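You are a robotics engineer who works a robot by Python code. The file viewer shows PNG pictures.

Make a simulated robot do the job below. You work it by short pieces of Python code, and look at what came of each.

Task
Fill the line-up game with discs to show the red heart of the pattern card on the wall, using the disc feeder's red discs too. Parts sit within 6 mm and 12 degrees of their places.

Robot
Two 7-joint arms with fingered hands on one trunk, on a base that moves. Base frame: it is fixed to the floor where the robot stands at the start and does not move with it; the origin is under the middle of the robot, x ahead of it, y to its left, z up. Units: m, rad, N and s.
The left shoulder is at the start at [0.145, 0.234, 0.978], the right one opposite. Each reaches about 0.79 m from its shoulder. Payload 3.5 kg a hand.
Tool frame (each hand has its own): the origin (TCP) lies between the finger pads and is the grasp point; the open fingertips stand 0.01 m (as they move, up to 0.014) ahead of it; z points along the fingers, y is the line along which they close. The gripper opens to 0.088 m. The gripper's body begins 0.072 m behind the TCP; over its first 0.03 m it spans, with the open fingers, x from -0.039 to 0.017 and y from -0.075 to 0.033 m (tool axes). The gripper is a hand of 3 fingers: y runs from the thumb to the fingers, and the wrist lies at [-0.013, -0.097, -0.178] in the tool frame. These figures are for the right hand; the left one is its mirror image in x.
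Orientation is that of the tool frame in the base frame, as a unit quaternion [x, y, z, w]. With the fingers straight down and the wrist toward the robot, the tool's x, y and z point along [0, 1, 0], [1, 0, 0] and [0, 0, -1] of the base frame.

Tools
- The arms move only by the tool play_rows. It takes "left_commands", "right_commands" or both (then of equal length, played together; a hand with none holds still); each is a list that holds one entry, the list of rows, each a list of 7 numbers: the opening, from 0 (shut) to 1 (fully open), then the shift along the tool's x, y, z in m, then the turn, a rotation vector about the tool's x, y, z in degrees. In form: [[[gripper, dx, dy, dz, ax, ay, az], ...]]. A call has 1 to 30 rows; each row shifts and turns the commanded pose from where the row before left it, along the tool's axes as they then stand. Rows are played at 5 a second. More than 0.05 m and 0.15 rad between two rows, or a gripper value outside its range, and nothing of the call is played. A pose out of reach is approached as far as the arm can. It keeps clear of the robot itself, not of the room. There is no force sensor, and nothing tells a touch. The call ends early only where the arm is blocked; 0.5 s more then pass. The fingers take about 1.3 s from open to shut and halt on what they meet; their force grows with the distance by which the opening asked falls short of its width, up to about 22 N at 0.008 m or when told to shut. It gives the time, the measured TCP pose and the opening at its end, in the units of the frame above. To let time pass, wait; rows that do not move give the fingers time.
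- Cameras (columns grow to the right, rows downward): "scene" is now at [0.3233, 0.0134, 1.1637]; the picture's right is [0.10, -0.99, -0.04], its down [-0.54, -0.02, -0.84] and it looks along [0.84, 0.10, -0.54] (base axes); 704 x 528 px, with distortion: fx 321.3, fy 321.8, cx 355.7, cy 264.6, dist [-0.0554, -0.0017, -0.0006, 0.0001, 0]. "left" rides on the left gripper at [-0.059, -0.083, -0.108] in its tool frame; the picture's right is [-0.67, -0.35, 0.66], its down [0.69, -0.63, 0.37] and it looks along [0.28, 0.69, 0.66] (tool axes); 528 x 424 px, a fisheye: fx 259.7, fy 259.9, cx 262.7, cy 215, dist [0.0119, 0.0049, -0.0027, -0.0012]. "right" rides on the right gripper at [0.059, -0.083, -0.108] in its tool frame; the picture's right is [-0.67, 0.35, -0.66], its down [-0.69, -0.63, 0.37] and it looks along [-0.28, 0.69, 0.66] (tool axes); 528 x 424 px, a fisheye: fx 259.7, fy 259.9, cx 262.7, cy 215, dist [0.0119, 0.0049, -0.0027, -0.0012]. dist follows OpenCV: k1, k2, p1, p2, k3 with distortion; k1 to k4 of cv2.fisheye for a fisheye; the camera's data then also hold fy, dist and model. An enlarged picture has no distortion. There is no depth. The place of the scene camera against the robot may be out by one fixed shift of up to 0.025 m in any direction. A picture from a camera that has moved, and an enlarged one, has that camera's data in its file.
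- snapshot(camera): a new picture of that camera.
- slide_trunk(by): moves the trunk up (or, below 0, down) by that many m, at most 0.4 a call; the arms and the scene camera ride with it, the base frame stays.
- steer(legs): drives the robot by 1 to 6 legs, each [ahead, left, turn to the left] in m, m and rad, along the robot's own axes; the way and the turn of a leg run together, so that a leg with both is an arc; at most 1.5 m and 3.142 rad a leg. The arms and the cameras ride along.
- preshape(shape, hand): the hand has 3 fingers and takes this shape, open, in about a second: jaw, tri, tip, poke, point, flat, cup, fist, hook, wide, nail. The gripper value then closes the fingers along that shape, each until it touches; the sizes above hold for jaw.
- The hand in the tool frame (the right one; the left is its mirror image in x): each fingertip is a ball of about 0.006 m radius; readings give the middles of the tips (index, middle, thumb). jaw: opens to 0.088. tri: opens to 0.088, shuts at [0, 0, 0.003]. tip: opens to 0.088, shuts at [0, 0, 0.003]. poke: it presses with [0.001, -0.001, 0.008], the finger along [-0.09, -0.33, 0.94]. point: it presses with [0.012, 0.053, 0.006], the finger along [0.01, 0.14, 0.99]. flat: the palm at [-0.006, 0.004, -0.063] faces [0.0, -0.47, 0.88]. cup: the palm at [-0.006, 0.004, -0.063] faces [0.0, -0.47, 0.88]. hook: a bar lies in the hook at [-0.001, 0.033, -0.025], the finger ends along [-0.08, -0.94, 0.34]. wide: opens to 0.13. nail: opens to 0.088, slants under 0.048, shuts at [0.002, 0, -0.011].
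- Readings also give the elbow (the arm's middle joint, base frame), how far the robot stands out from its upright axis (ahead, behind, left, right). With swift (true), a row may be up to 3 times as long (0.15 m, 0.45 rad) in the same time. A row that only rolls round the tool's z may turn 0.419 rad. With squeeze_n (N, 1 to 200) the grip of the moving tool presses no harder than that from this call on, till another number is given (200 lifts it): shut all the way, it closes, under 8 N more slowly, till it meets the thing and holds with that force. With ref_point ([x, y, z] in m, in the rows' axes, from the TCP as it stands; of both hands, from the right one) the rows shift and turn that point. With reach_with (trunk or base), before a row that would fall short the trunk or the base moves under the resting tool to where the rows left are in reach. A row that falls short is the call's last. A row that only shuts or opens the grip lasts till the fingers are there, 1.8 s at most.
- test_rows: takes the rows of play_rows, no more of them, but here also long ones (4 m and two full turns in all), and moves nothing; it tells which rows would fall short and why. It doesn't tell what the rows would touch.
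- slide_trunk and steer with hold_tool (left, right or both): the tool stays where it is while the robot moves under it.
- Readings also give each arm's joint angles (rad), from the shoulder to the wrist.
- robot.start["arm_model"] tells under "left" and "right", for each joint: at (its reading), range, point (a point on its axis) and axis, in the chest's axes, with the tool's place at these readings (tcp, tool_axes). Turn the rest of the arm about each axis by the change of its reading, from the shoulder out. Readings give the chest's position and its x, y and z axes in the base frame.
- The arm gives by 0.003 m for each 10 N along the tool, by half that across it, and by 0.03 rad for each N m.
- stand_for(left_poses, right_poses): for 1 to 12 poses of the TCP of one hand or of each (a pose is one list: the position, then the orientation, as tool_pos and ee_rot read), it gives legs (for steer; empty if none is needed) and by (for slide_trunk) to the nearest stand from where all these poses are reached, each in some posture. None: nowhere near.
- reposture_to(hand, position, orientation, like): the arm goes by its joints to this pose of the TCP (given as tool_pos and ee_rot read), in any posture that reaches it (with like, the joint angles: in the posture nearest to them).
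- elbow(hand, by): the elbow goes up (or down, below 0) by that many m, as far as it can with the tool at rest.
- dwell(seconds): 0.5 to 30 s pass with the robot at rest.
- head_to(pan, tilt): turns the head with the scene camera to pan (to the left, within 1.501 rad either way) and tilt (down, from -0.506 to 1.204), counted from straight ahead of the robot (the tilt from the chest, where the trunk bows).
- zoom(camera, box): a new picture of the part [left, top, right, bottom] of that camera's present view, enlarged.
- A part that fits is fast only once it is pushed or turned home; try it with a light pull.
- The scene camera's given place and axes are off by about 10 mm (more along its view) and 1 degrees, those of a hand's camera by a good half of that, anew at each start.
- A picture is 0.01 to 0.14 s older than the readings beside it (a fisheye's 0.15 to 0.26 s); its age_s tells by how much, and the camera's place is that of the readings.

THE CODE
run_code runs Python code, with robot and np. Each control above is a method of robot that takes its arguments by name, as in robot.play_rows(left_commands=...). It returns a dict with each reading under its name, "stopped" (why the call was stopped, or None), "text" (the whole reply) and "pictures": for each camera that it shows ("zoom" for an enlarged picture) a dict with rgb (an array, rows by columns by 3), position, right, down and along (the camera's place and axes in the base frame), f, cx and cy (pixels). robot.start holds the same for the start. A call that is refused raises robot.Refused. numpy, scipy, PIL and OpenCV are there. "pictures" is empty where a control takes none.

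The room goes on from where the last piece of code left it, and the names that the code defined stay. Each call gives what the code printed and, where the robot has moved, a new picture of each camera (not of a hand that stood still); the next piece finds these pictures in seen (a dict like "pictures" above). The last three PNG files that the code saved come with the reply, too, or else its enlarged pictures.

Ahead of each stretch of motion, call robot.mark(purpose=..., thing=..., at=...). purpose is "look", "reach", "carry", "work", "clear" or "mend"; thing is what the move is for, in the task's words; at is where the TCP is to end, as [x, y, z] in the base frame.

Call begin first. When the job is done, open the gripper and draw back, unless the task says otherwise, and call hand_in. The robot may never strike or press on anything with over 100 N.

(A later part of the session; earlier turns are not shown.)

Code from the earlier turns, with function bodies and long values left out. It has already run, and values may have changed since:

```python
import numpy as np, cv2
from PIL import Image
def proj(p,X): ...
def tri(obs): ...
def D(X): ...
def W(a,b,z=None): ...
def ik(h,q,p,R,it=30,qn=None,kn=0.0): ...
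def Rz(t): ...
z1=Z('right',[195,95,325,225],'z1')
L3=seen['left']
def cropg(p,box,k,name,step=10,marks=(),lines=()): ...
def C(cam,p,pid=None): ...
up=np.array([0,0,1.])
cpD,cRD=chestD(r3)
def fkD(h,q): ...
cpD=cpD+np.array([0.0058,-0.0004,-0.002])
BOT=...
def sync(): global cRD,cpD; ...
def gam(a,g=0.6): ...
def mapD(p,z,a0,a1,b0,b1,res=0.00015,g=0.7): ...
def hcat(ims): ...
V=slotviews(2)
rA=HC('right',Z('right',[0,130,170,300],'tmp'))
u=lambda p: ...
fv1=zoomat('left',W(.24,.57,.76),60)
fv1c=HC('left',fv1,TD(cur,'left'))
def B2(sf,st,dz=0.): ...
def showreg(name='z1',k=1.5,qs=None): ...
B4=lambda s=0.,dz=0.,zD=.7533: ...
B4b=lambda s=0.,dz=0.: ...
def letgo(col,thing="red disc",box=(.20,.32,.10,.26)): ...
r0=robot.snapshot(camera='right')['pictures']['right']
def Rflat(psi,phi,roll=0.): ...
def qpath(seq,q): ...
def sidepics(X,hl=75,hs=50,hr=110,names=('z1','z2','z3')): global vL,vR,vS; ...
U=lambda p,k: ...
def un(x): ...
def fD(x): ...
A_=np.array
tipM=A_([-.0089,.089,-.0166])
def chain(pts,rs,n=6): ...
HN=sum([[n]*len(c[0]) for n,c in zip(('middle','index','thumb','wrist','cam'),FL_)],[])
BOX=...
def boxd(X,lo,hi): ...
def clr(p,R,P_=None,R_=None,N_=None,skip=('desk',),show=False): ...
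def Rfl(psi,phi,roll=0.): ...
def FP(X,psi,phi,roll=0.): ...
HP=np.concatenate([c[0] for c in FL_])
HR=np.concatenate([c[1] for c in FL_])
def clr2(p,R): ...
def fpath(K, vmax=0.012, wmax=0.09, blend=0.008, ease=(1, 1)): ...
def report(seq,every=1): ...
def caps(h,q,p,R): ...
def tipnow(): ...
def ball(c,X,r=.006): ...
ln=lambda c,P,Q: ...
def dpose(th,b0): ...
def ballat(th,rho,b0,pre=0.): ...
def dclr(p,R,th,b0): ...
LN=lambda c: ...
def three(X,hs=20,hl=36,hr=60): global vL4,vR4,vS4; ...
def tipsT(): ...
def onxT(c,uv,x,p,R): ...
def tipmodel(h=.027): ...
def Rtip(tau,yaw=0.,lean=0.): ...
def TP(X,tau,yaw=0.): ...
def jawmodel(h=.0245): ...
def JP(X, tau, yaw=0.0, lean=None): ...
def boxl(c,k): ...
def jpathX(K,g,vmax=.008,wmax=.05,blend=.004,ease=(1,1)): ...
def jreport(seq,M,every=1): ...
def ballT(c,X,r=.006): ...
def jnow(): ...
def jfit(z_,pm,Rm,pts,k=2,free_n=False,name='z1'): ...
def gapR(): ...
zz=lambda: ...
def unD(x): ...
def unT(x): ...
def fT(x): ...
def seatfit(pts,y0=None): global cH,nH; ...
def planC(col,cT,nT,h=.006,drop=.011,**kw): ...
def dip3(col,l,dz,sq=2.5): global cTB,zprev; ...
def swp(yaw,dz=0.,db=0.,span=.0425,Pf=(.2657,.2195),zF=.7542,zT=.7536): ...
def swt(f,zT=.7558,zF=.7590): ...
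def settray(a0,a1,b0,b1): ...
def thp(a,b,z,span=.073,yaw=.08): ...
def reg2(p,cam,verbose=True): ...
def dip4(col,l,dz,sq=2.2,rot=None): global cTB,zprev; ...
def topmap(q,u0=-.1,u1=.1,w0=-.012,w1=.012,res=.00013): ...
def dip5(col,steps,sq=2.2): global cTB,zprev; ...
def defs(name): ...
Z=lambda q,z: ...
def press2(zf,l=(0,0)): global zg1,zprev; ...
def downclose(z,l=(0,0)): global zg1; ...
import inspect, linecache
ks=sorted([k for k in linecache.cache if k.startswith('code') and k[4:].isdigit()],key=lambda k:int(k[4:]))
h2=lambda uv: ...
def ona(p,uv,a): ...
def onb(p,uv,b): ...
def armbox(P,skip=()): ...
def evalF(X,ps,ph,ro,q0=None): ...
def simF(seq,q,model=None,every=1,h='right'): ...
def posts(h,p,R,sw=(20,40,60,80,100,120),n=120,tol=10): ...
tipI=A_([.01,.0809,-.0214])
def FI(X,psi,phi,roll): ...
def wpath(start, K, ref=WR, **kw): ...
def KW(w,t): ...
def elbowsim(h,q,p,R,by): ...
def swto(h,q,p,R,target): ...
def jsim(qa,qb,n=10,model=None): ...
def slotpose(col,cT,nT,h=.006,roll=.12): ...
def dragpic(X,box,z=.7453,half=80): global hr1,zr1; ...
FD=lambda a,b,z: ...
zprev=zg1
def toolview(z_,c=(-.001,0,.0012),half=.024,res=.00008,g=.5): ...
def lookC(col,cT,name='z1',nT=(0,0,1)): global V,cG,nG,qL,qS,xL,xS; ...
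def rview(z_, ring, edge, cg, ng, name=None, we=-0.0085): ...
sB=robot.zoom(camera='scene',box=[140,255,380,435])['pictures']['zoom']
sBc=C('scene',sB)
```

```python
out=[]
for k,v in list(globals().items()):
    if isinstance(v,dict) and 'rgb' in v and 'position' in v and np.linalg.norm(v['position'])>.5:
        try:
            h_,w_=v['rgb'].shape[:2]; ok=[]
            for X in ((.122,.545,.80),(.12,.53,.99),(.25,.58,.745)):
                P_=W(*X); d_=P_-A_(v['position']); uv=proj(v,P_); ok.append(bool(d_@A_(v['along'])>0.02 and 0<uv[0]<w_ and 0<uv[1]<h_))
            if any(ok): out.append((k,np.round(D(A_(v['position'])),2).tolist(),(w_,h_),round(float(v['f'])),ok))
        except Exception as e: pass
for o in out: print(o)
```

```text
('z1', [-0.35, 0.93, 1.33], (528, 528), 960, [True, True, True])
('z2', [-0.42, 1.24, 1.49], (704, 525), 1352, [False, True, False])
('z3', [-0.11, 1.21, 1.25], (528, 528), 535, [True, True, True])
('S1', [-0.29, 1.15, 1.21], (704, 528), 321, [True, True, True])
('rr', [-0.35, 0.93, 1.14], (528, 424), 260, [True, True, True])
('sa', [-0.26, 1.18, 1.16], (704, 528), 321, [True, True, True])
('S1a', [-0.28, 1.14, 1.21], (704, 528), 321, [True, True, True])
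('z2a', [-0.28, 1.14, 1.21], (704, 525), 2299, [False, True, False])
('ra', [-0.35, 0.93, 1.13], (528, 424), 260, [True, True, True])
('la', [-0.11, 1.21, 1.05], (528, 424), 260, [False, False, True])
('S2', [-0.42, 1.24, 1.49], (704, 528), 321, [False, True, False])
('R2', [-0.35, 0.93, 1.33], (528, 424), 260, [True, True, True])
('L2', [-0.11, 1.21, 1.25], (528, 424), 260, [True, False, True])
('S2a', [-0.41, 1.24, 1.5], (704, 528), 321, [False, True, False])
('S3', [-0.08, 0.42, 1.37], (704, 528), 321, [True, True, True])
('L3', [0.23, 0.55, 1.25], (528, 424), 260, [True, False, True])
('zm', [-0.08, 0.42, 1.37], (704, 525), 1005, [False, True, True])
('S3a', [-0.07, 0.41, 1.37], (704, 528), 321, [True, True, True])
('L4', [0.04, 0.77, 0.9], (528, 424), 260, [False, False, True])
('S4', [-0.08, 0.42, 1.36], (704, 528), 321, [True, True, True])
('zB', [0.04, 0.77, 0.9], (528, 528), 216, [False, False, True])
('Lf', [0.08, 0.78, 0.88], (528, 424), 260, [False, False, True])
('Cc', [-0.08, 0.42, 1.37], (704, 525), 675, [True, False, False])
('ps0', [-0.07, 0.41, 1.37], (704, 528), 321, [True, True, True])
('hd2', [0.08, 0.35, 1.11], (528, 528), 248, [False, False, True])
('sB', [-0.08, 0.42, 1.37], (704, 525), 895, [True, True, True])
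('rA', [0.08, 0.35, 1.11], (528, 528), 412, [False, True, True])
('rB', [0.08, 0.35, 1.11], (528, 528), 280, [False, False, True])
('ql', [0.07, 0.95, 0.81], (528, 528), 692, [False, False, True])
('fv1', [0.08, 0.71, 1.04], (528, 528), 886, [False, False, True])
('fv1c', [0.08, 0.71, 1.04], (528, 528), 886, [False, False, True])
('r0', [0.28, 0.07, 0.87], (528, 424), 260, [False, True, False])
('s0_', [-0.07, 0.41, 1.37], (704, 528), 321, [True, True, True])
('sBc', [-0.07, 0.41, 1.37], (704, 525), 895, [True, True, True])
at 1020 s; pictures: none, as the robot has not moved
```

```python
def boxlines(p,lo,hi):
    c_=A_([[x,y,z] for x in (lo[0],hi[0]) for y in (lo[1],hi[1]) for z in (lo[2],hi[2])]); E=[(0,1),(2,3),(4,5),(6,7),(0,2),(1,3),(4,6),(5,7),(0,4),(1,5),(2,6),(3,7)]
    return [proj(p,A_([W(*x) for x in np.linspace(c_[i],c_[j],6)])) for i,j in E]
def ell(c,ra,rb,yaw,z): t=np.linspace(0,2*np.pi,40); return (np.c_[ra*np.cos(t),rb*np.sin(t),0*t]@Rz(yaw).T)+A_([c[0],c[1],z])
BM=dict(c=(.122,.545),yaw=.25,rings=[(.742,0,.034,.056),(.78,0,.036,.059),(.83,0,.034,.056),(.87,.008,.026,.040),(.91,.012,.016,.018),(.95,.012,.017,.017)])
BOX.update({'grey':((.198,.3705,.74),(.298,.492,.781)),'chute':((.262,.459,.825),(.30,.71,.895)),'pillar':((.264,.520,.74),(.296,.538,.827)),'pplate':((.255,.520,.74),(.302,.545,.745)),'mwall':((.264,.597,.74),(.30,.71,.827)),'mplate':((.235,.597,.74),(.30,.71,.745)),
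 'tan':((.218,.598,.74),(.236,.615,.775)),'beam':((.188,.602,.772),(.232,.621,.785)),'yel':((.234,.613,.74),(.262,.631,.775)),'sensor':((.250,.515,.828),(.263,.54,.85))})
def showmodel(p,k=2,box=None,g=.6,names=('grey','chute','pillar','pplate','mwall','tan','beam','sensor')):
    L_=sum([boxlines(p,*BOX[n]) for n in names],[])+[proj(p,A_([W(*x) for x in ell((BM['c'][0]-np.sin(BM['yaw'])*o,BM['c'][1]+np.cos(BM['yaw'])*o),ra,rb,BM['yaw'],z)])) for z,o,ra,rb in BM['rings']]
    L_+=[proj(p,A_([W(*x) for x in np.linspace(BOT[2][0],BOT[2][1],5)]))]
    h_,w_=p['rgb'].shape[:2]; return cropg(dict(rgb=gam(p['rgb'],g)),box or (0,0,w_,h_),k,None,lines=L_)
Image.fromarray(showmodel(sBc)).save('z1.png'); Image.fromarray(showmodel(fv1c)).save('z2.png'); Image.fromarray(hcat([showmodel(C('left',L3),k=2.5,box=(130,100,528,424)),showmodel(C('right',r0),k=4,box=(150,0,400,202))])).save('z3.png')
```

```text
at 1020 s; pictures: z1.png, z2.png, z3.png
```

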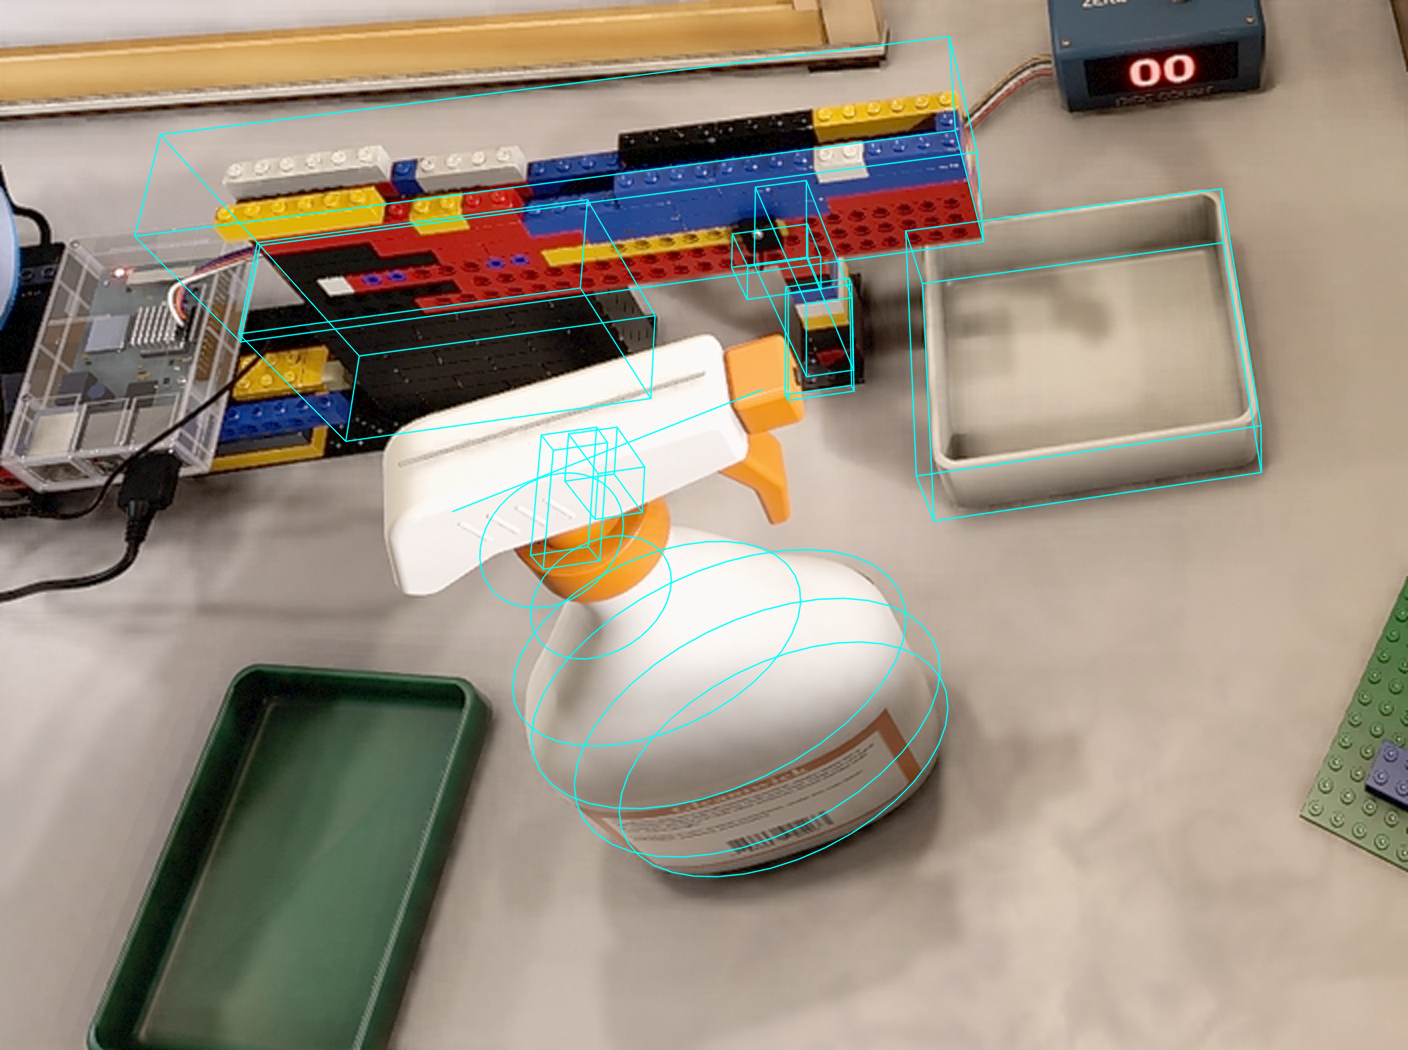

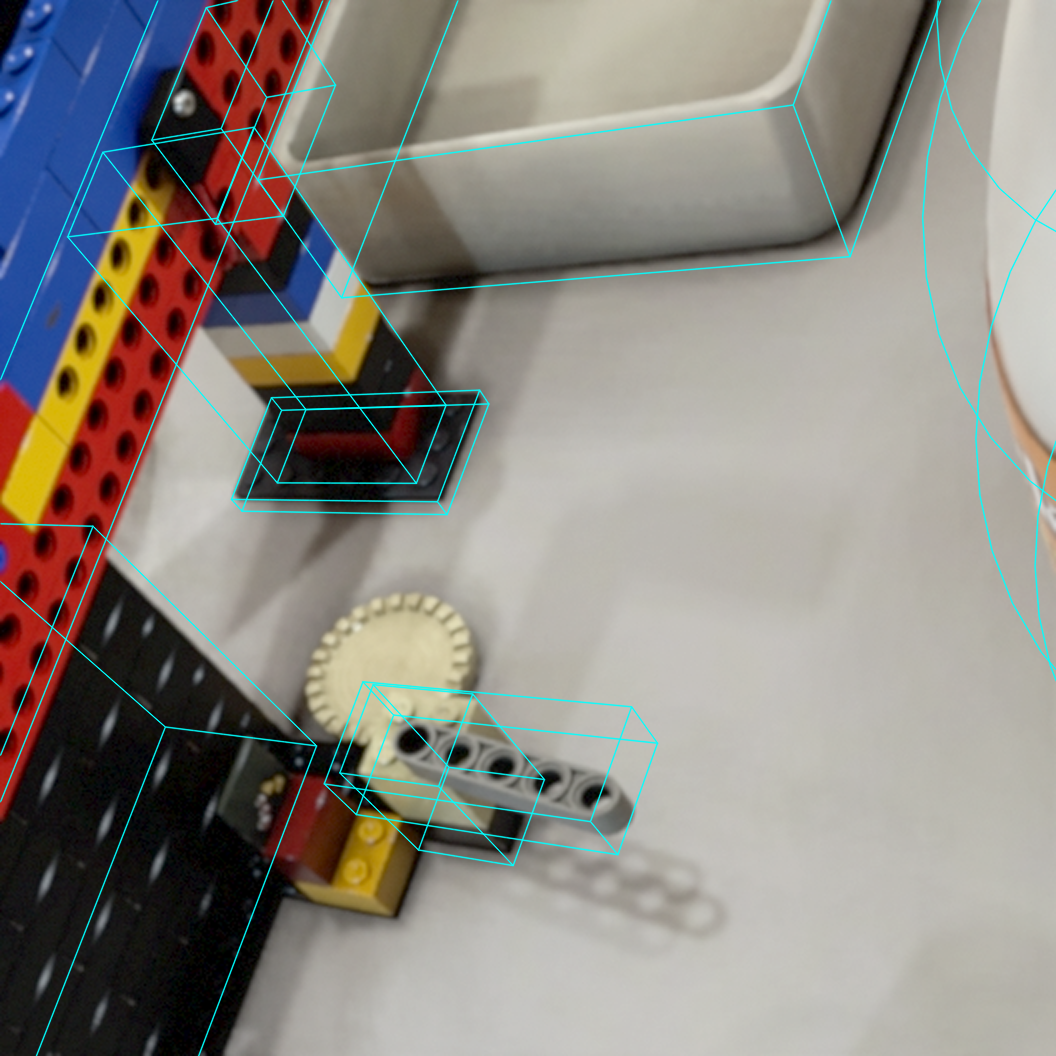

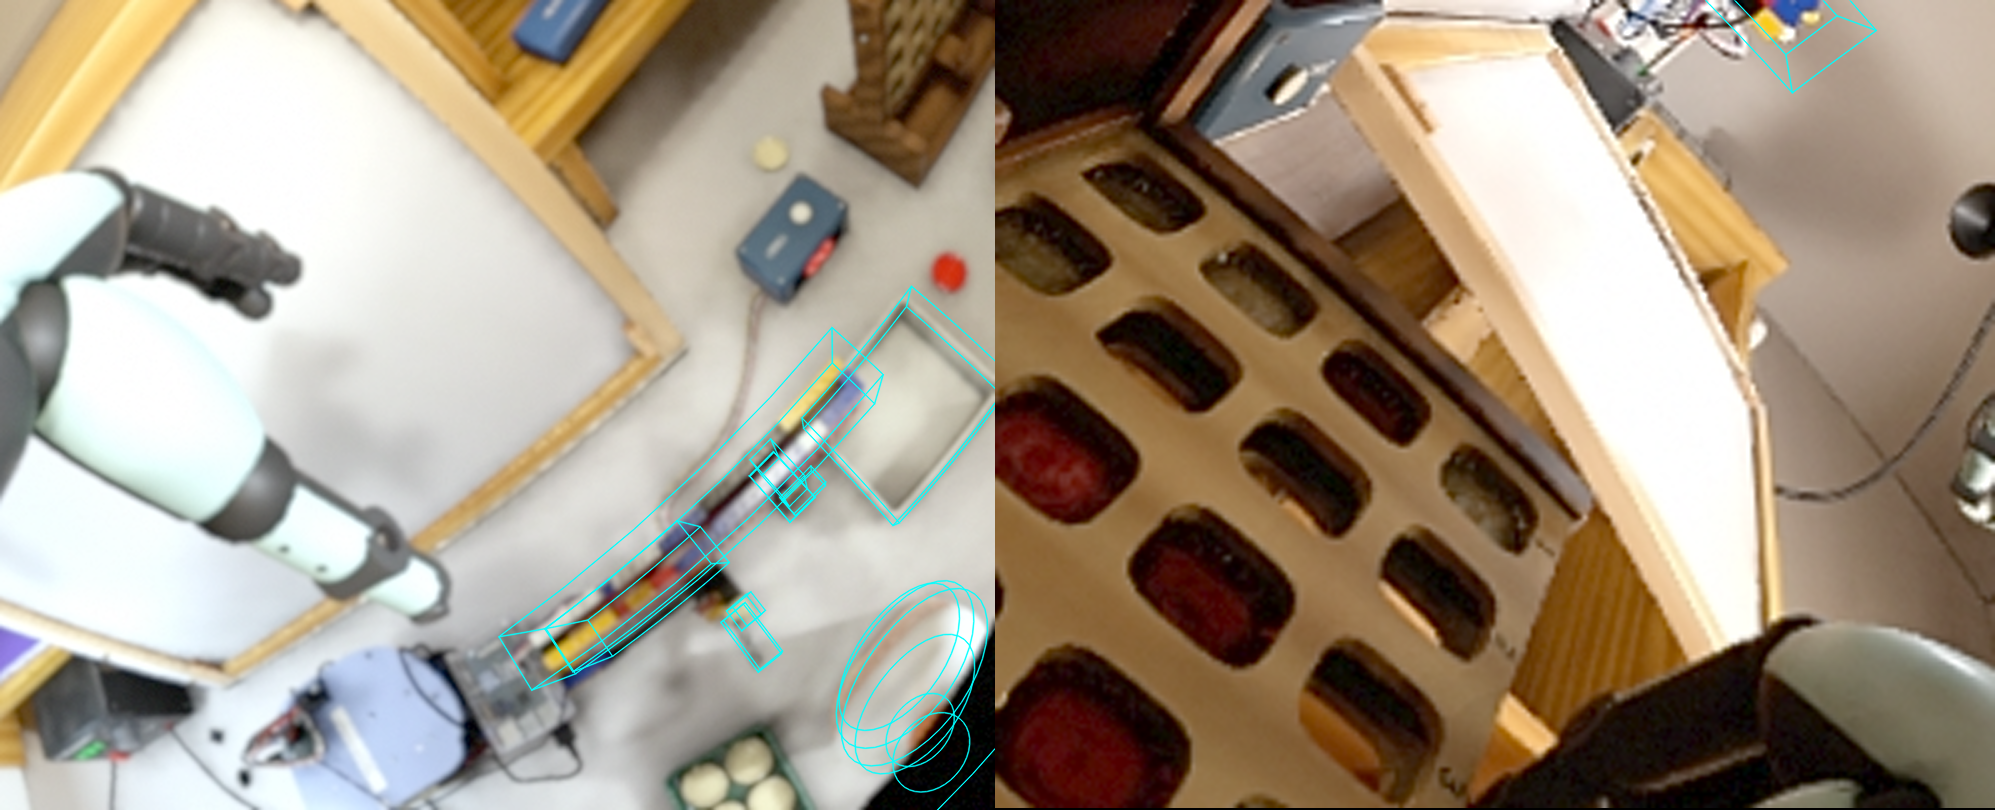

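```python
bl=robot.zoom(camera='left',box=[388,334,498,424])['pictures']['zoom']; blc=C('left',bl)
br=robot.zoom(camera='right',box=[420,0,528,87])['pictures']['zoom']; brc=C('right',br)
Image.fromarray(hcat([showmodel(blc,k=1.5),showmodel(brc,k=1.5)])).save('z1.png')
Image.fromarray(showmodel(C('right',rA),k=2)).save('z2.png')
Image.fromarray(showmodel(C('right',z1),k=2)).save('z3.png')
```

```text
at 1020 s; pictures: z1.png, z2.png, z3.png
```

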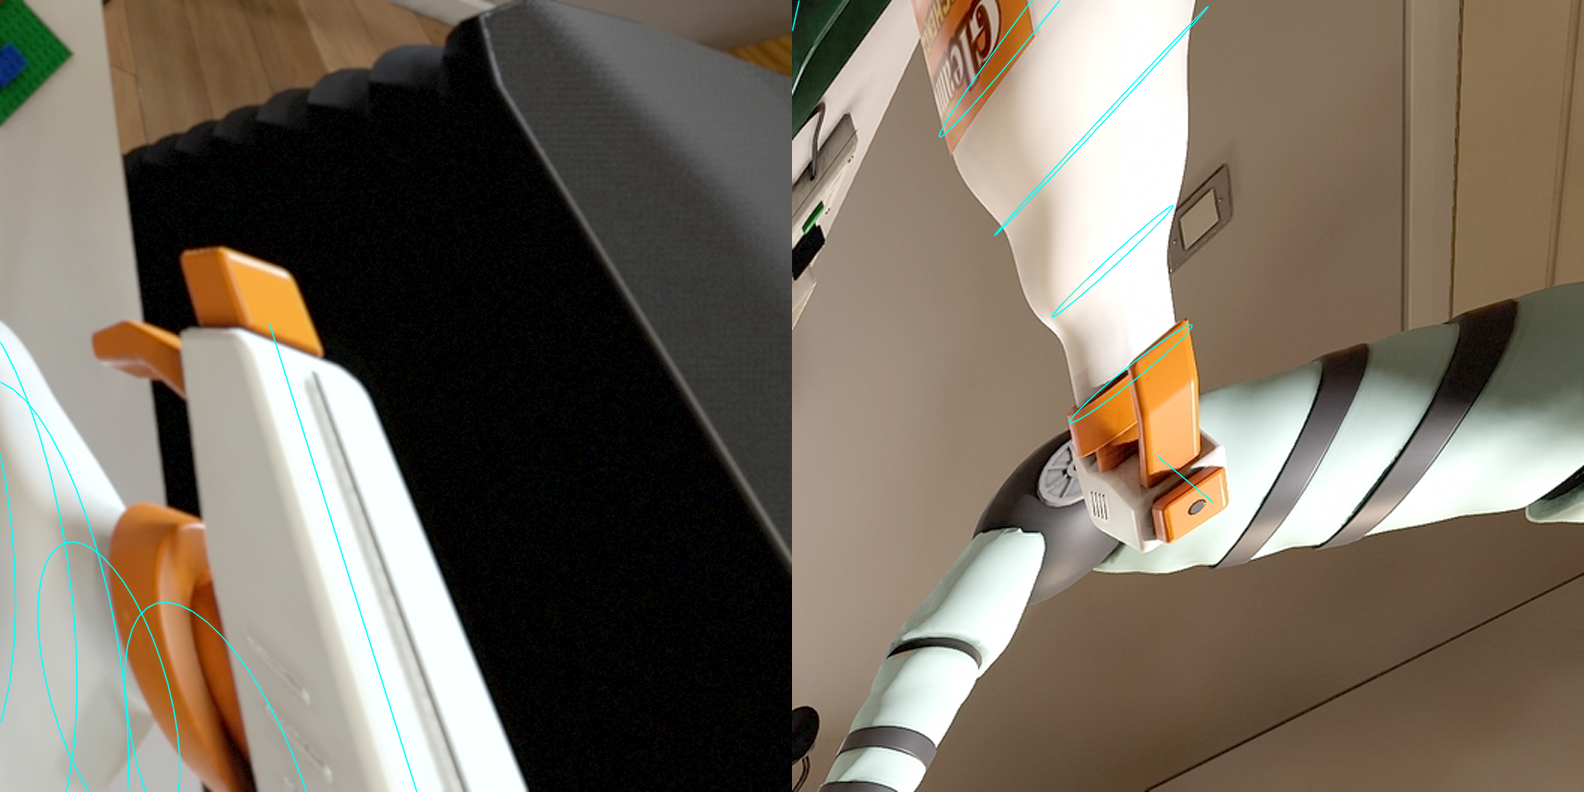

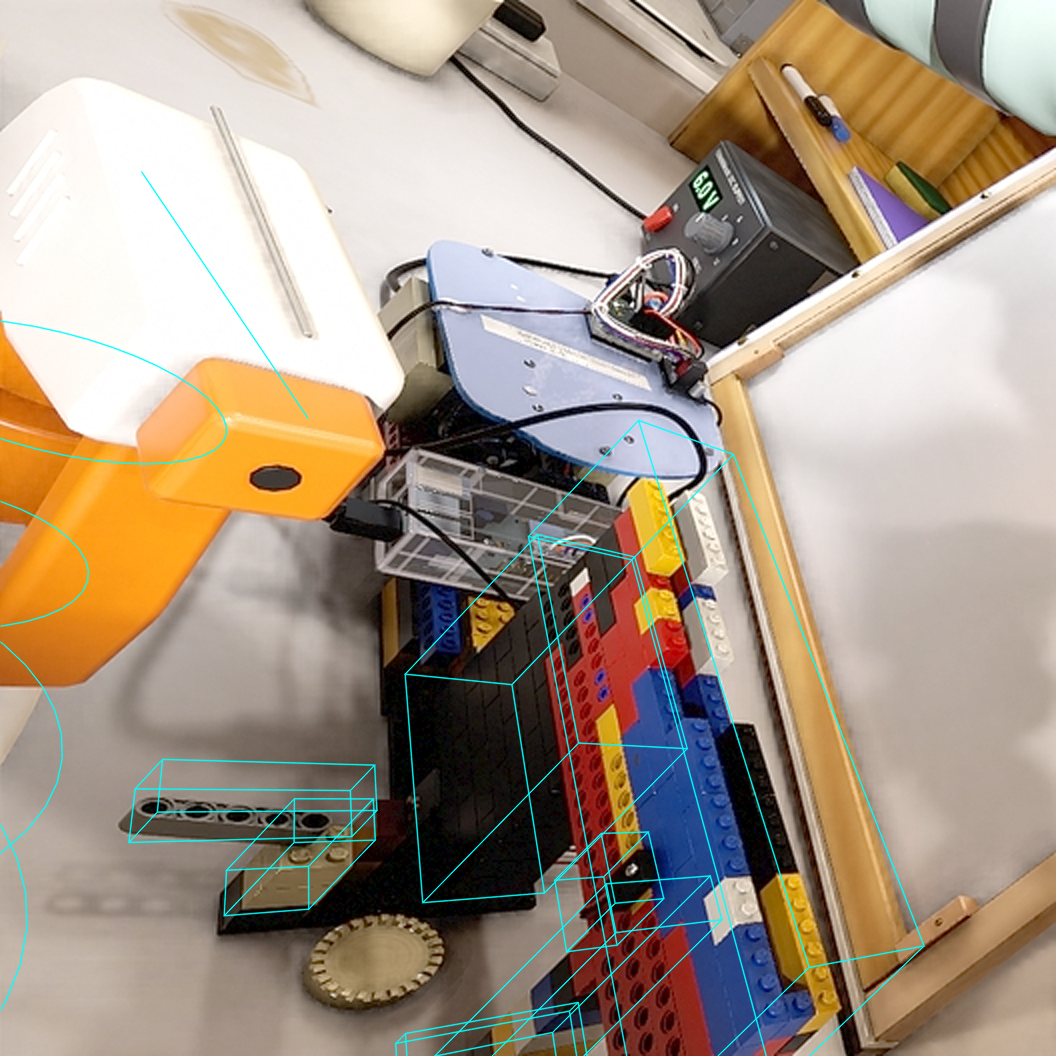

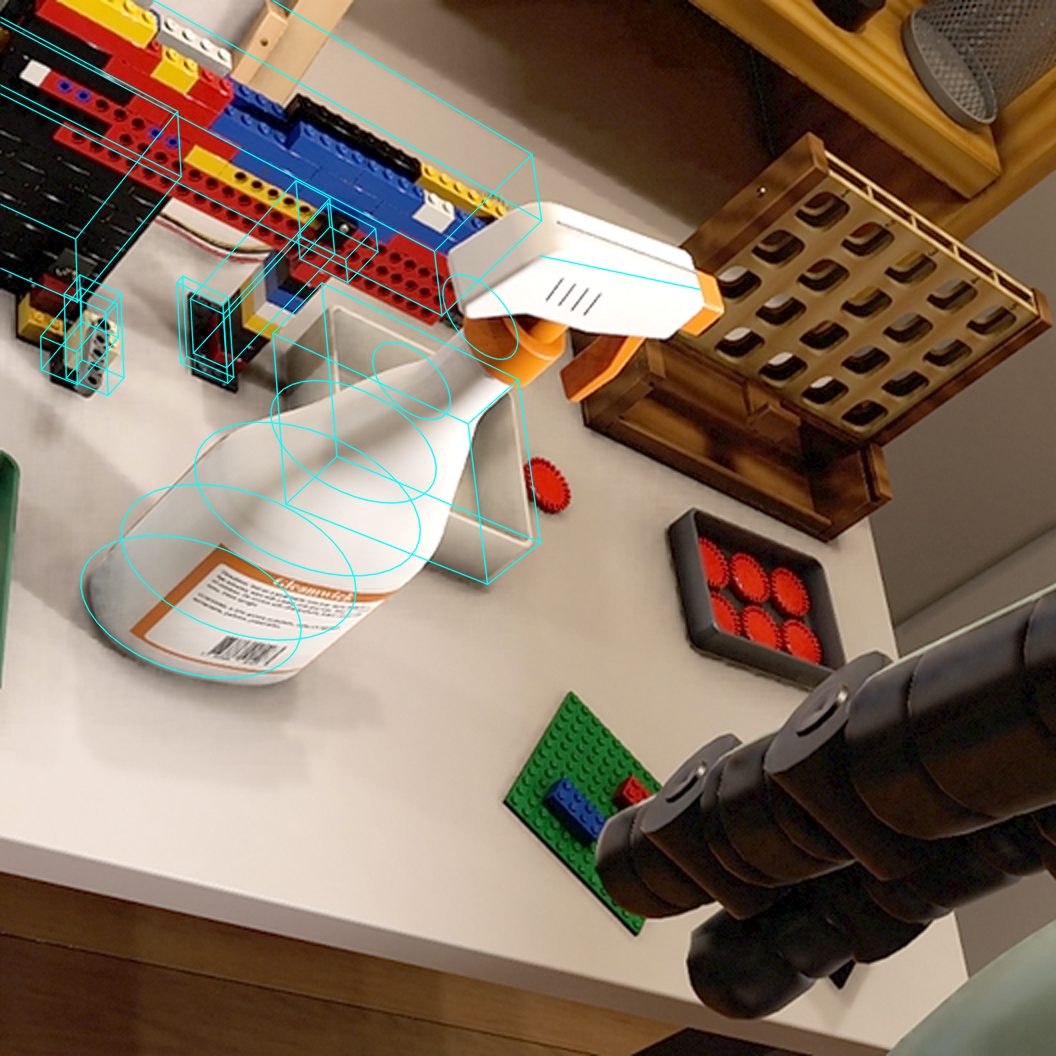

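```python
u15=lambda uv:(A_(uv,dtype=float)+.5)/1.5-.5
for nm,o in dict(nozzle=[(sBc,h2((797,376))),(blc,u15((215,255))),(brc,u15((405,507)))],trig=[(sBc,h2((780,520))),(blc,u15((98,345))),(brc,u15((368,342)))]).items():
    X,e=tri(o); print(nm,np.round(D(X),3),e)
BM=dict(c=(.117,.544),yaw=.22,rings=[(.742,0,.029,.054),(.76,0,.031,.057),(.78,0,.031,.057),(.80,0,.031,.057),(.82,0,.031,.056),(.84,.002,.030,.053),(.86,.005,.027,.046),(.88,.006,.023,.035),(.90,.006,.019,.024),(.92,.005,.017,.018),(.94,.005,.020,.020),(.96,.005,.021,.021)])
BP=np.concatenate([ell((BM['c'][0]-np.sin(BM['yaw'])*o,BM['c'][1]+np.cos(BM['yaw'])*o),ra,rb,BM['yaw'],z+dz) for z,o,ra,rb in BM['rings'] for dz in (0,.01)])
BS=[chain([(.109,.575,.985),(.126,.492,.992)],[.024,.020],12),chain([(.126,.492,.995),(.129,.478,.995)],[.014,.013],3),chain([(.122,.51,.975),(.126,.492,.945),(.127,.488,.932)],[.011,.010,.009],5)]
BPs=np.concatenate([BP]+[b[0] for b in BS]); BRs=np.concatenate([np.zeros(len(BP))]+[b[1] for b in BS])
BOX['grey']=((.199,.3705,.74),(.298,.489,.781)); BOX['sensor']=((.253,.518,.824),(.263,.538,.856)); BOX['chute']=((.262,.459,.825),(.288,.71,.892)); BOX['beam']=((.186,.602,.770),(.232,.621,.785))
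def clrB(p,R,P_,R_,N_,show=False,skip=('desk',)):
    X=p+P_@R.T; out={}
    for k in ('desk','grey','chute','pillar','pplate','mwall','mplate','tan','beam','yel','sensor','tleft','tnear','tfar','counter','cheekL','postL','frame'):
        d=boxd(X,*BOX[k])-R_
        if k in skip: d=np.where(R_>.0075,d,9)
        out[k]=(d.min(),N_[d.argmin()])
    d=(np.linalg.norm(X[:,None]-BPs[None],axis=2)-BRs).min(1)-R_; out['bottle']=(d.min(),N_[d.argmin()])
    if show: print('   ',', '.join('%s %.1f(%s)'%(k,v[0]*1e3,v[1]) for k,v in sorted(out.items(),key=lambda t:t[1][0])[:5]))
    return min(v[0] for v in out.values())
def armB(P):
    X=np.concatenate([np.linspace(P[1],P[3],12),np.linspace(P[3],P[5],14),np.linspace(P[5],P[6],4)]); r_=np.r_[[.06]*12,[.05]*14,[.045]*4]
    return min([(((np.linalg.norm(X[:,None]-BPs[None],axis=2)-BRs).min(1)-r_).min(),'bottle')]+[((boxd(X,*BOX[k])-r_).min(),k) for k in ('chute','grey','postL','frame')])
Image.fromarray(showmodel(sBc)).save('z1.png'); Image.fromarray(showmodel(fv1c)).save('z2.png')
for X in ((.248,.577,.751),(.225,.56,.751),(.20,.545,.751)):
    res=[]
    for ps in np.arange(.7,1.6,.1):
        for ph in np.arange(.6,1.21,.1):
            for ro in np.arange(-2.,.9,.2):
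                R=Rfl(ps,ph,ro); tt=min([tipM,tipI],key=lambda t:(R@t)[2]); p=A_(X)-R@tt
                if (R@(A_([.0344,.0483,-.0388])-tt))[2]<.006: continue
                res.append((clrB(p,R,HP,HR,HN),ps,ph,ro,tt is tipM))
    res.sort(reverse=True)
    for r_ in res[:8]:
        R=Rfl(*r_[1:4]); p=A_(X)-R@(tipM if r_[4] else tipI); print(X,np.round(r_,3),end=''); clrB(p,R,HP,HR,HN,show=True)
```

```text
nozzle [0.131 0.487 0.996] [0.0016, 0.0015, 0.0011]
trig [0.126 0.504 0.936] [0.0049, 0.0027, 0.0034]
(0.248, 0.577, 0.751) [ 0.015  1.2    0.8   -0.     1.   ]    mplate 14.6(middle), desk 14.7(middle), tan 15.0(index), sensor 16.9(middle), mwall 19.3(middle)
(0.248, 0.577, 0.751) [ 0.015  1.2    0.8   -0.2    1.   ]    mplate 14.6(middle), desk 14.7(middle), sensor 16.2(middle), tan 17.7(index), grey 18.0(thumb)
(0.248, 0.577, 0.751) [ 0.015  1.1    0.9   -0.2    1.   ]    mplate 14.6(middle), desk 15.3(middle), tan 15.3(index), sensor 18.0(middle), bottle 19.3(wrist)
(0.248, 0.577, 0.751) [ 0.015  1.1    0.8   -0.2    1.   ]    mplate 14.6(middle), desk 14.7(middle), tan 15.6(index), mwall 19.3(middle), sensor 22.0(middle)
(0.248, 0.577, 0.751) [ 0.014  1.1    0.9   -0.4    1.   ]    desk 14.1(index), mplate 14.6(middle), sensor 17.3(middle), tan 17.9(middle), bottle 19.1(wrist)
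(0.248, 0.577, 0.751) [ 0.014  1.2    0.7   -0.     1.   ]    desk 14.0(middle), grey 14.1(thumb), mplate 14.6(middle), tan 15.5(index), mwall 19.3(middle)
(0.248, 0.577, 0.751) [0.014 1.3   0.7   0.2   1.   ]    desk 14.0(middle), mplate 14.6(middle), tan 15.2(index), pillar 16.0(middle), grey 16.2(thumb)
(0.248, 0.577, 0.751) [ 0.014  1.1    1.    -0.4    1.   ]    sensor 13.9(middle), bottle 14.5(wrist), mplate 14.6(middle), desk 15.7(middle), tan 17.9(middle)
(0.225, 0.56, 0.751) [ 0.016  1.3    1.1   -0.2    1.   ]    desk 16.1(middle), bottle 16.8(cam), chute 21.7(wrist), sensor 25.4(middle), pplate 27.8(middle)
(0.225, 0.56, 0.751) [ 0.016  1.3    1.1   -0.4    1.   ]    desk 16.1(middle), bottle 18.8(wrist), chute 19.4(wrist), sensor 24.8(middle), grey 26.4(thumb)
(0.225, 0.56, 0.751) [ 0.016  1.3    1.1   -0.6    1.   ]    desk 15.9(middle), chute 17.4(wrist), bottle 18.1(wrist), grey 19.1(thumb), sensor 23.7(middle)
(0.225, 0.56, 0.751) [ 0.016  1.4    1.    -0.     1.   ]    desk 15.8(middle), chute 16.9(wrist), bottle 20.5(thumb), sensor 24.6(middle), pplate 27.8(middle)
(0.225, 0.56, 0.751) [ 0.016  1.3    1.    -0.     1.   ]    desk 15.8(middle), bottle 17.5(thumb), chute 27.1(wrist), pplate 27.8(middle), sensor 29.0(middle)
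(0.225, 0.56, 0.751) [0.016 1.4   1.    0.2   1.   ]    desk 15.8(middle), bottle 16.1(cam), chute 19.3(wrist), sensor 25.0(middle), pplate 27.6(middle)
(0.225, 0.56, 0.751) [ 0.016  1.3    1.    -0.2    1.   ]    desk 15.8(middle), bottle 18.7(thumb), chute 24.7(wrist), grey 27.4(thumb), pplate 27.8(middle)
(0.225, 0.56, 0.751) [ 0.016  1.3    1.    -0.4    1.   ]    desk 15.7(middle), grey 20.4(thumb), bottle 21.5(thumb), chute 22.3(wrist), pplate 27.8(middle)
(0.2, 0.545, 0.751) [ 0.015  1.5    1.1   -0.6    1.   ]    bottle 15.5(thumb), desk 15.9(middle), grey 20.4(thumb), chute 24.7(wrist), sensor 43.0(middle)
(0.2, 0.545, 0.751) [ 0.014  1.5    1.    -0.6    1.   ]    desk 14.2(index), bottle 15.8(thumb), grey 16.7(index), chute 26.9(wrist), sensor 46.7(middle)
(0.2, 0.545, 0.751) [ 0.014  1.5    1.1   -0.8    1.   ]    grey 13.7(thumb), desk 14.8(index), bottle 21.8(wrist), chute 23.2(wrist), sensor 41.8(middle)
(0.2, 0.545, 0.751) [ 0.013  1.4    1.1   -0.8    1.   ]    bottle 12.8(wrist), desk 14.8(index), grey 19.1(thumb), chute 31.7(wrist), sensor 46.6(middle)
(0.2, 0.545, 0.751) [ 0.013  1.5    1.2   -0.6    1.   ]    bottle 12.7(wrist), desk 16.2(middle), grey 23.2(thumb), chute 25.7(wrist), sensor 38.3(middle)
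(0.2, 0.545, 0.751) [ 0.012  1.2    0.9   -0.6    0.   ]    desk 12.3(index), bottle 16.0(thumb), grey 17.2(thumb), pplate 31.1(middle), tan 37.9(middle)
(0.2, 0.545, 0.751) [ 0.012  1.1    0.9   -0.6    0.   ]    desk 12.3(index), bottle 12.6(thumb), grey 22.1(index), pplate 29.9(middle), tan 39.8(middle)
(0.2, 0.545, 0.751) [ 0.012  1.2    0.9   -0.8    0.   ]    desk 12.2(index), grey 13.4(thumb), bottle 20.0(thumb), pplate 33.8(middle), tan 34.9(middle)
at 1020 s; pictures: z1.png, z2.png
```

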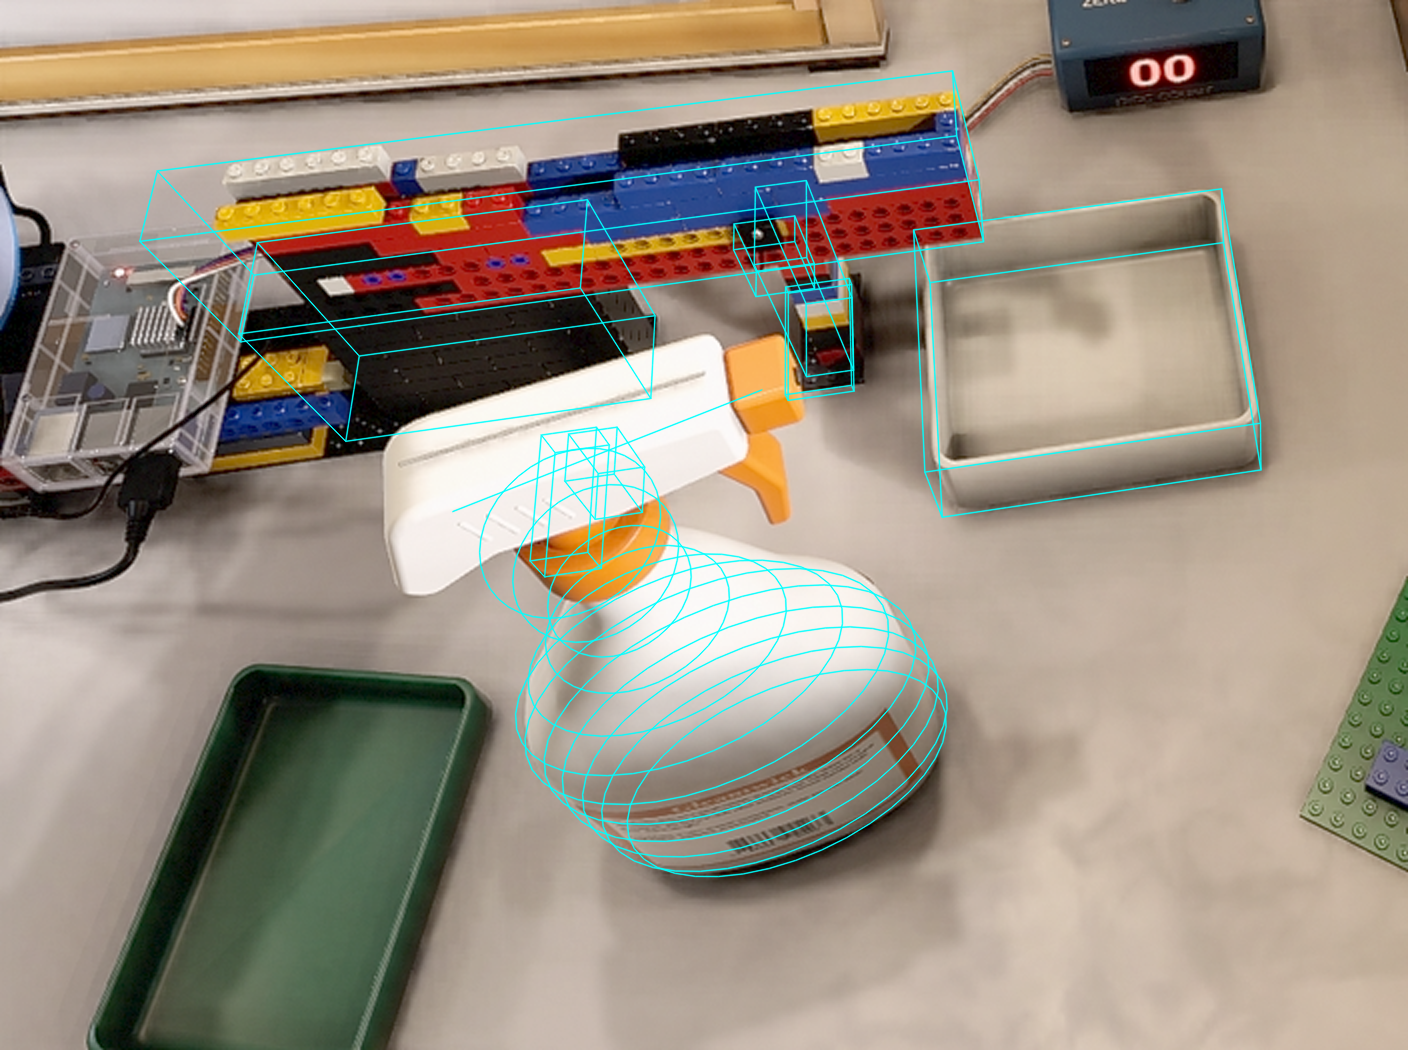

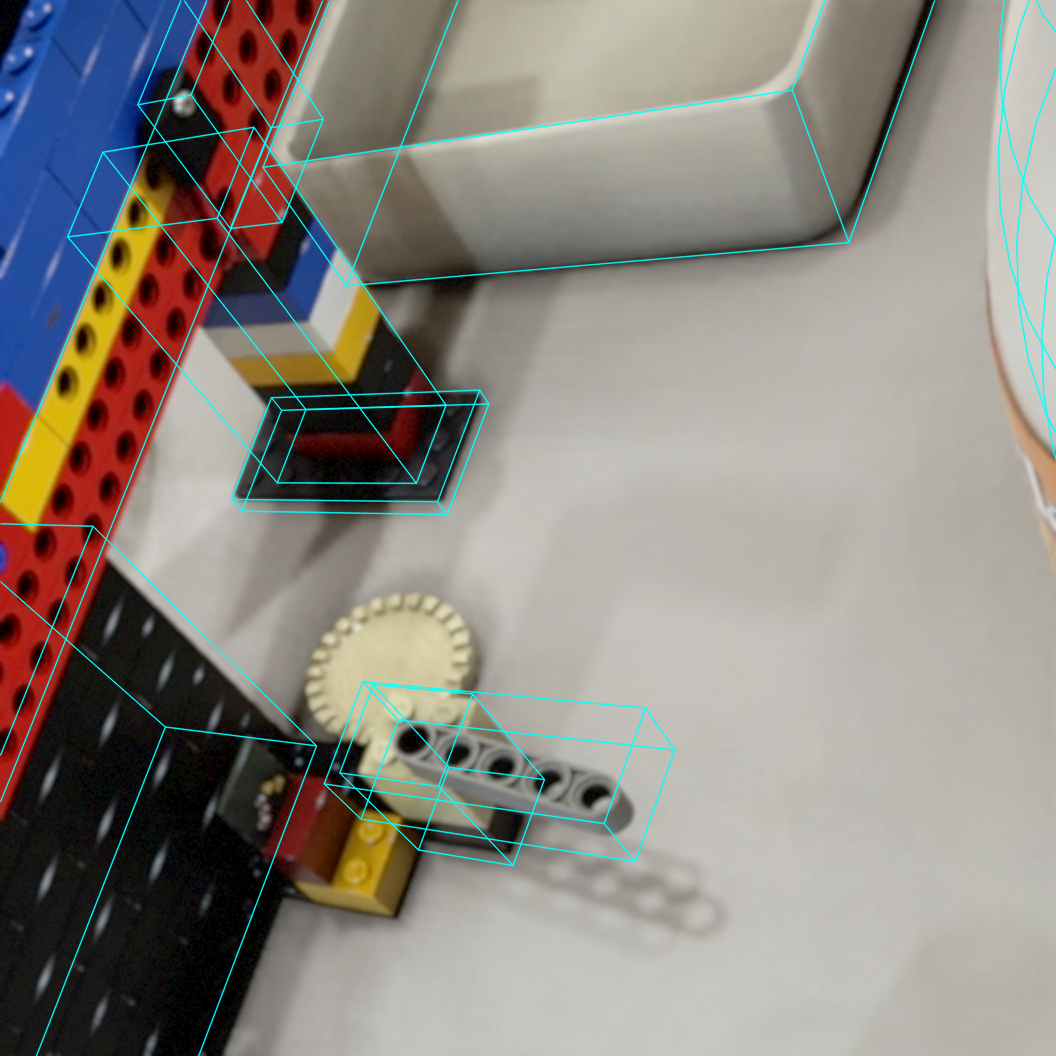

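```python
JM=jawmodel(.0243); JW=jawmodel(.05); sync()
print('pick in pocket')
for c_ in ((.20,.54),(.21,.55),(.215,.555),(.205,.56),(.20,.555),(.21,.535),(.22,.55)):
    res=[]
    for yaw in np.arange(-.5,.41,.1):
        R=Rtip(0,yaw,0); p=A_([*c_,.750])-R@A_([-.0018,0,0]); res.append((min(clrB(p,R,*JM),clrB(p+up*.03,R,*JM)),yaw))
    c1,yaw=max(res); R=Rtip(0,yaw,0); p=A_([*c_,.750])-R@A_([-.0018,0,0]); q=A_([1.1,.3,-1.3,.8,2.2,-1.,-1.])
    for _ in range(3): q,e=ik('right',q,cRD.T@(p-cpD),cRD.T@R)
    print(c_,'yaw %.1f e %.4f'%(yaw,e),np.round(q,2),'arm %.3f %s'%armB(fkD('right',q)[2]),end=''); clrB(p,R,*JM,show=True)
print('gap')
for X in ((.185,.525),(.175,.505),(.172,.49),(.168,.47),(.165,.45),(.16,.42)):
    res=[]
    for ps in np.arange(.9,2.0,.1):
        for ph in np.arange(.7,1.21,.1):
            for ro in np.arange(-1.8,.7,.2):
                R=Rfl(ps,ph,ro); p=A_([*X,.751])-R@tipM
                if (R@(A_([.0344,.0483,-.0388])-tipM))[2]<.006 or (R@(tipI-tipM))[2]<.002: continue
                res.append((clrB(p,R,HP,HR,HN),ps,ph,ro))
    res.sort(reverse=True)
    for r_ in res[:3]:
        R=Rfl(*r_[1:4]); p=A_([*X,.751])-R@tipM; print(X,np.round(r_,3),end=''); clrB(p,R,HP,HR,HN,show=True)
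```

```text
pick in pocket
(0.2, 0.54) yaw -0.1 e 0.0000 [ 1.24  0.17 -1.66  1.11  1.74 -0.54 -0.33] arm 0.013 chute    grey 8.3(thumb), desk 9.7(thumb), tan 15.9(middle), beam 18.4(middle), chute 19.1(wrist)
(0.21, 0.55) yaw -0.1 e 0.0000 [ 1.23  0.12 -1.62  1.01  1.81 -0.58 -0.41] arm 0.003 chute    tan 5.4(middle), beam 8.4(middle), chute 9.1(wrist), desk 9.7(thumb), sensor 11.0(wrist)
(0.215, 0.555) yaw -0.1 e 0.0000 [ 1.22  0.09 -1.6   0.96  1.84 -0.6  -0.45] arm -0.002 chute    tan 0.9(middle), beam 3.4(middle), chute 4.1(wrist), sensor 4.7(wrist), desk 9.7(thumb)
(0.205, 0.56) yaw -0.0 e 0.0000 [ 1.2   0.07 -1.55  0.93  1.9  -0.68 -0.58] arm 0.001 chute    beam -2.5(middle), tan -2.1(middle), chute 6.5(wrist), sensor 7.1(wrist), desk 9.7(thumb)
(0.2, 0.555) yaw -0.0 e 0.0000 [ 1.2   0.1  -1.57  0.99  1.87 -0.66 -0.55] arm 0.006 chute    beam 2.5(middle), tan 4.8(middle), desk 9.7(thumb), chute 11.4(wrist), sensor 13.0(wrist)
(0.21, 0.535) yaw -0.3 e 0.0001 [ 1.33  0.17 -1.81  1.17  1.43 -0.39  0.19] arm 0.015 chute    grey 4.6(thumb), desk 9.7(thumb), bottle 17.1(cam), sensor 17.2(palm), tan 21.4(index)
(0.22, 0.55) yaw -0.2 e 0.0000 [ 1.26  0.11 -1.67  1.01  1.74 -0.51 -0.25] arm -0.001 chute    tan 6.1(index), chute 6.2(wrist), sensor 7.2(wrist), beam 9.4(index), desk 9.7(thumb)
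gap
(0.185, 0.525) [ 0.016  1.8    1.2   -0.4  ]    desk 16.3(middle), bottle 16.9(index), grey 19.2(middle), chute 21.2(wrist), sensor 49.0(middle)
(0.185, 0.525) [ 0.016  1.8    1.2   -0.6  ]    desk 16.2(middle), grey 16.6(index), chute 19.8(wrist), bottle 19.9(index), sensor 47.7(middle)
(0.185, 0.525) [ 0.016  1.7    1.2   -0.6  ]    desk 16.2(middle), bottle 17.5(index), grey 19.6(index), chute 26.5(wrist), sensor 52.1(middle)
(0.175, 0.505) [ 0.016  1.8    1.2   -0.8  ]    desk 16.1(middle), grey 16.4(middle), bottle 19.8(middle), chute 31.4(wrist), sensor 66.8(middle)
(0.175, 0.505) [ 0.016  1.7    1.2   -0.8  ]    desk 16.1(middle), grey 17.4(middle), bottle 19.5(middle), chute 38.2(wrist), sensor 70.8(middle)
(0.175, 0.505) [ 0.016  1.6    1.2   -0.8  ]    desk 16.1(middle), bottle 17.3(index), grey 18.5(middle), chute 45.0(wrist), sensor 74.7(middle)
(0.172, 0.49) [ 0.016  1.8    1.2   -0.2  ]    desk 16.4(middle), grey 17.2(middle), bottle 17.7(index), chute 45.9(wrist), sensor 81.4(middle)
(0.172, 0.49) [ 0.016  1.9    1.2   -0.2  ]    grey 16.3(middle), desk 16.4(middle), bottle 19.7(index), chute 38.8(wrist), sensor 78.8(middle)
(0.172, 0.49) [ 0.016  1.9    1.2   -0.4  ]    desk 16.3(middle), grey 16.9(middle), bottle 23.0(middle), chute 36.6(wrist), sensor 77.8(middle)
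(0.168, 0.47) [ 0.016  1.4    1.2   -0.   ]    desk 16.4(middle), bottle 20.0(index), grey 23.5(middle), chute 87.7(wrist), pplate 94.2(middle)
(0.168, 0.47) [ 0.016  1.9    1.2   -0.   ]    desk 16.4(middle), grey 19.6(middle), bottle 29.4(index), chute 55.9(wrist), pplate 94.2(middle)
(0.168, 0.47) [ 0.016  1.8    1.2   -0.   ]    desk 16.4(middle), grey 20.5(middle), bottle 27.4(index), chute 62.7(wrist), pplate 94.2(middle)
(0.165, 0.45) [ 0.016  1.4    1.2   -0.   ]    desk 16.4(middle), grey 26.5(middle), bottle 36.8(index), chute 95.9(middle), pplate 107.9(middle)
(0.165, 0.45) [ 0.016  1.9    1.2   -0.   ]    desk 16.4(middle), grey 22.5(middle), bottle 44.5(middle), chute 71.8(wrist), pplate 107.9(middle)
(0.165, 0.45) [ 0.016  1.8    1.2   -0.   ]    desk 16.4(middle), grey 23.5(middle), bottle 44.5(middle), chute 78.3(wrist), pplate 107.9(middle)
(0.16, 0.42) [ 0.016  1.4    1.2   -0.   ]    desk 16.4(middle), grey 31.5(middle), bottle 64.5(index), chute 111.5(middle), pplate 131.8(middle)
(0.16, 0.42) [ 0.016  1.9    1.2   -0.   ]    desk 16.4(middle), grey 27.5(middle), bottle 68.5(middle), chute 98.2(wrist), pplate 131.8(middle)
(0.16, 0.42) [ 0.016  1.8    1.2   -0.   ]    desk 16.4(middle), grey 28.4(middle), bottle 68.5(middle), chute 104.2(wrist), pplate 131.8(middle)
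at 1020 s; pictures: none, as the robot has not moved
```

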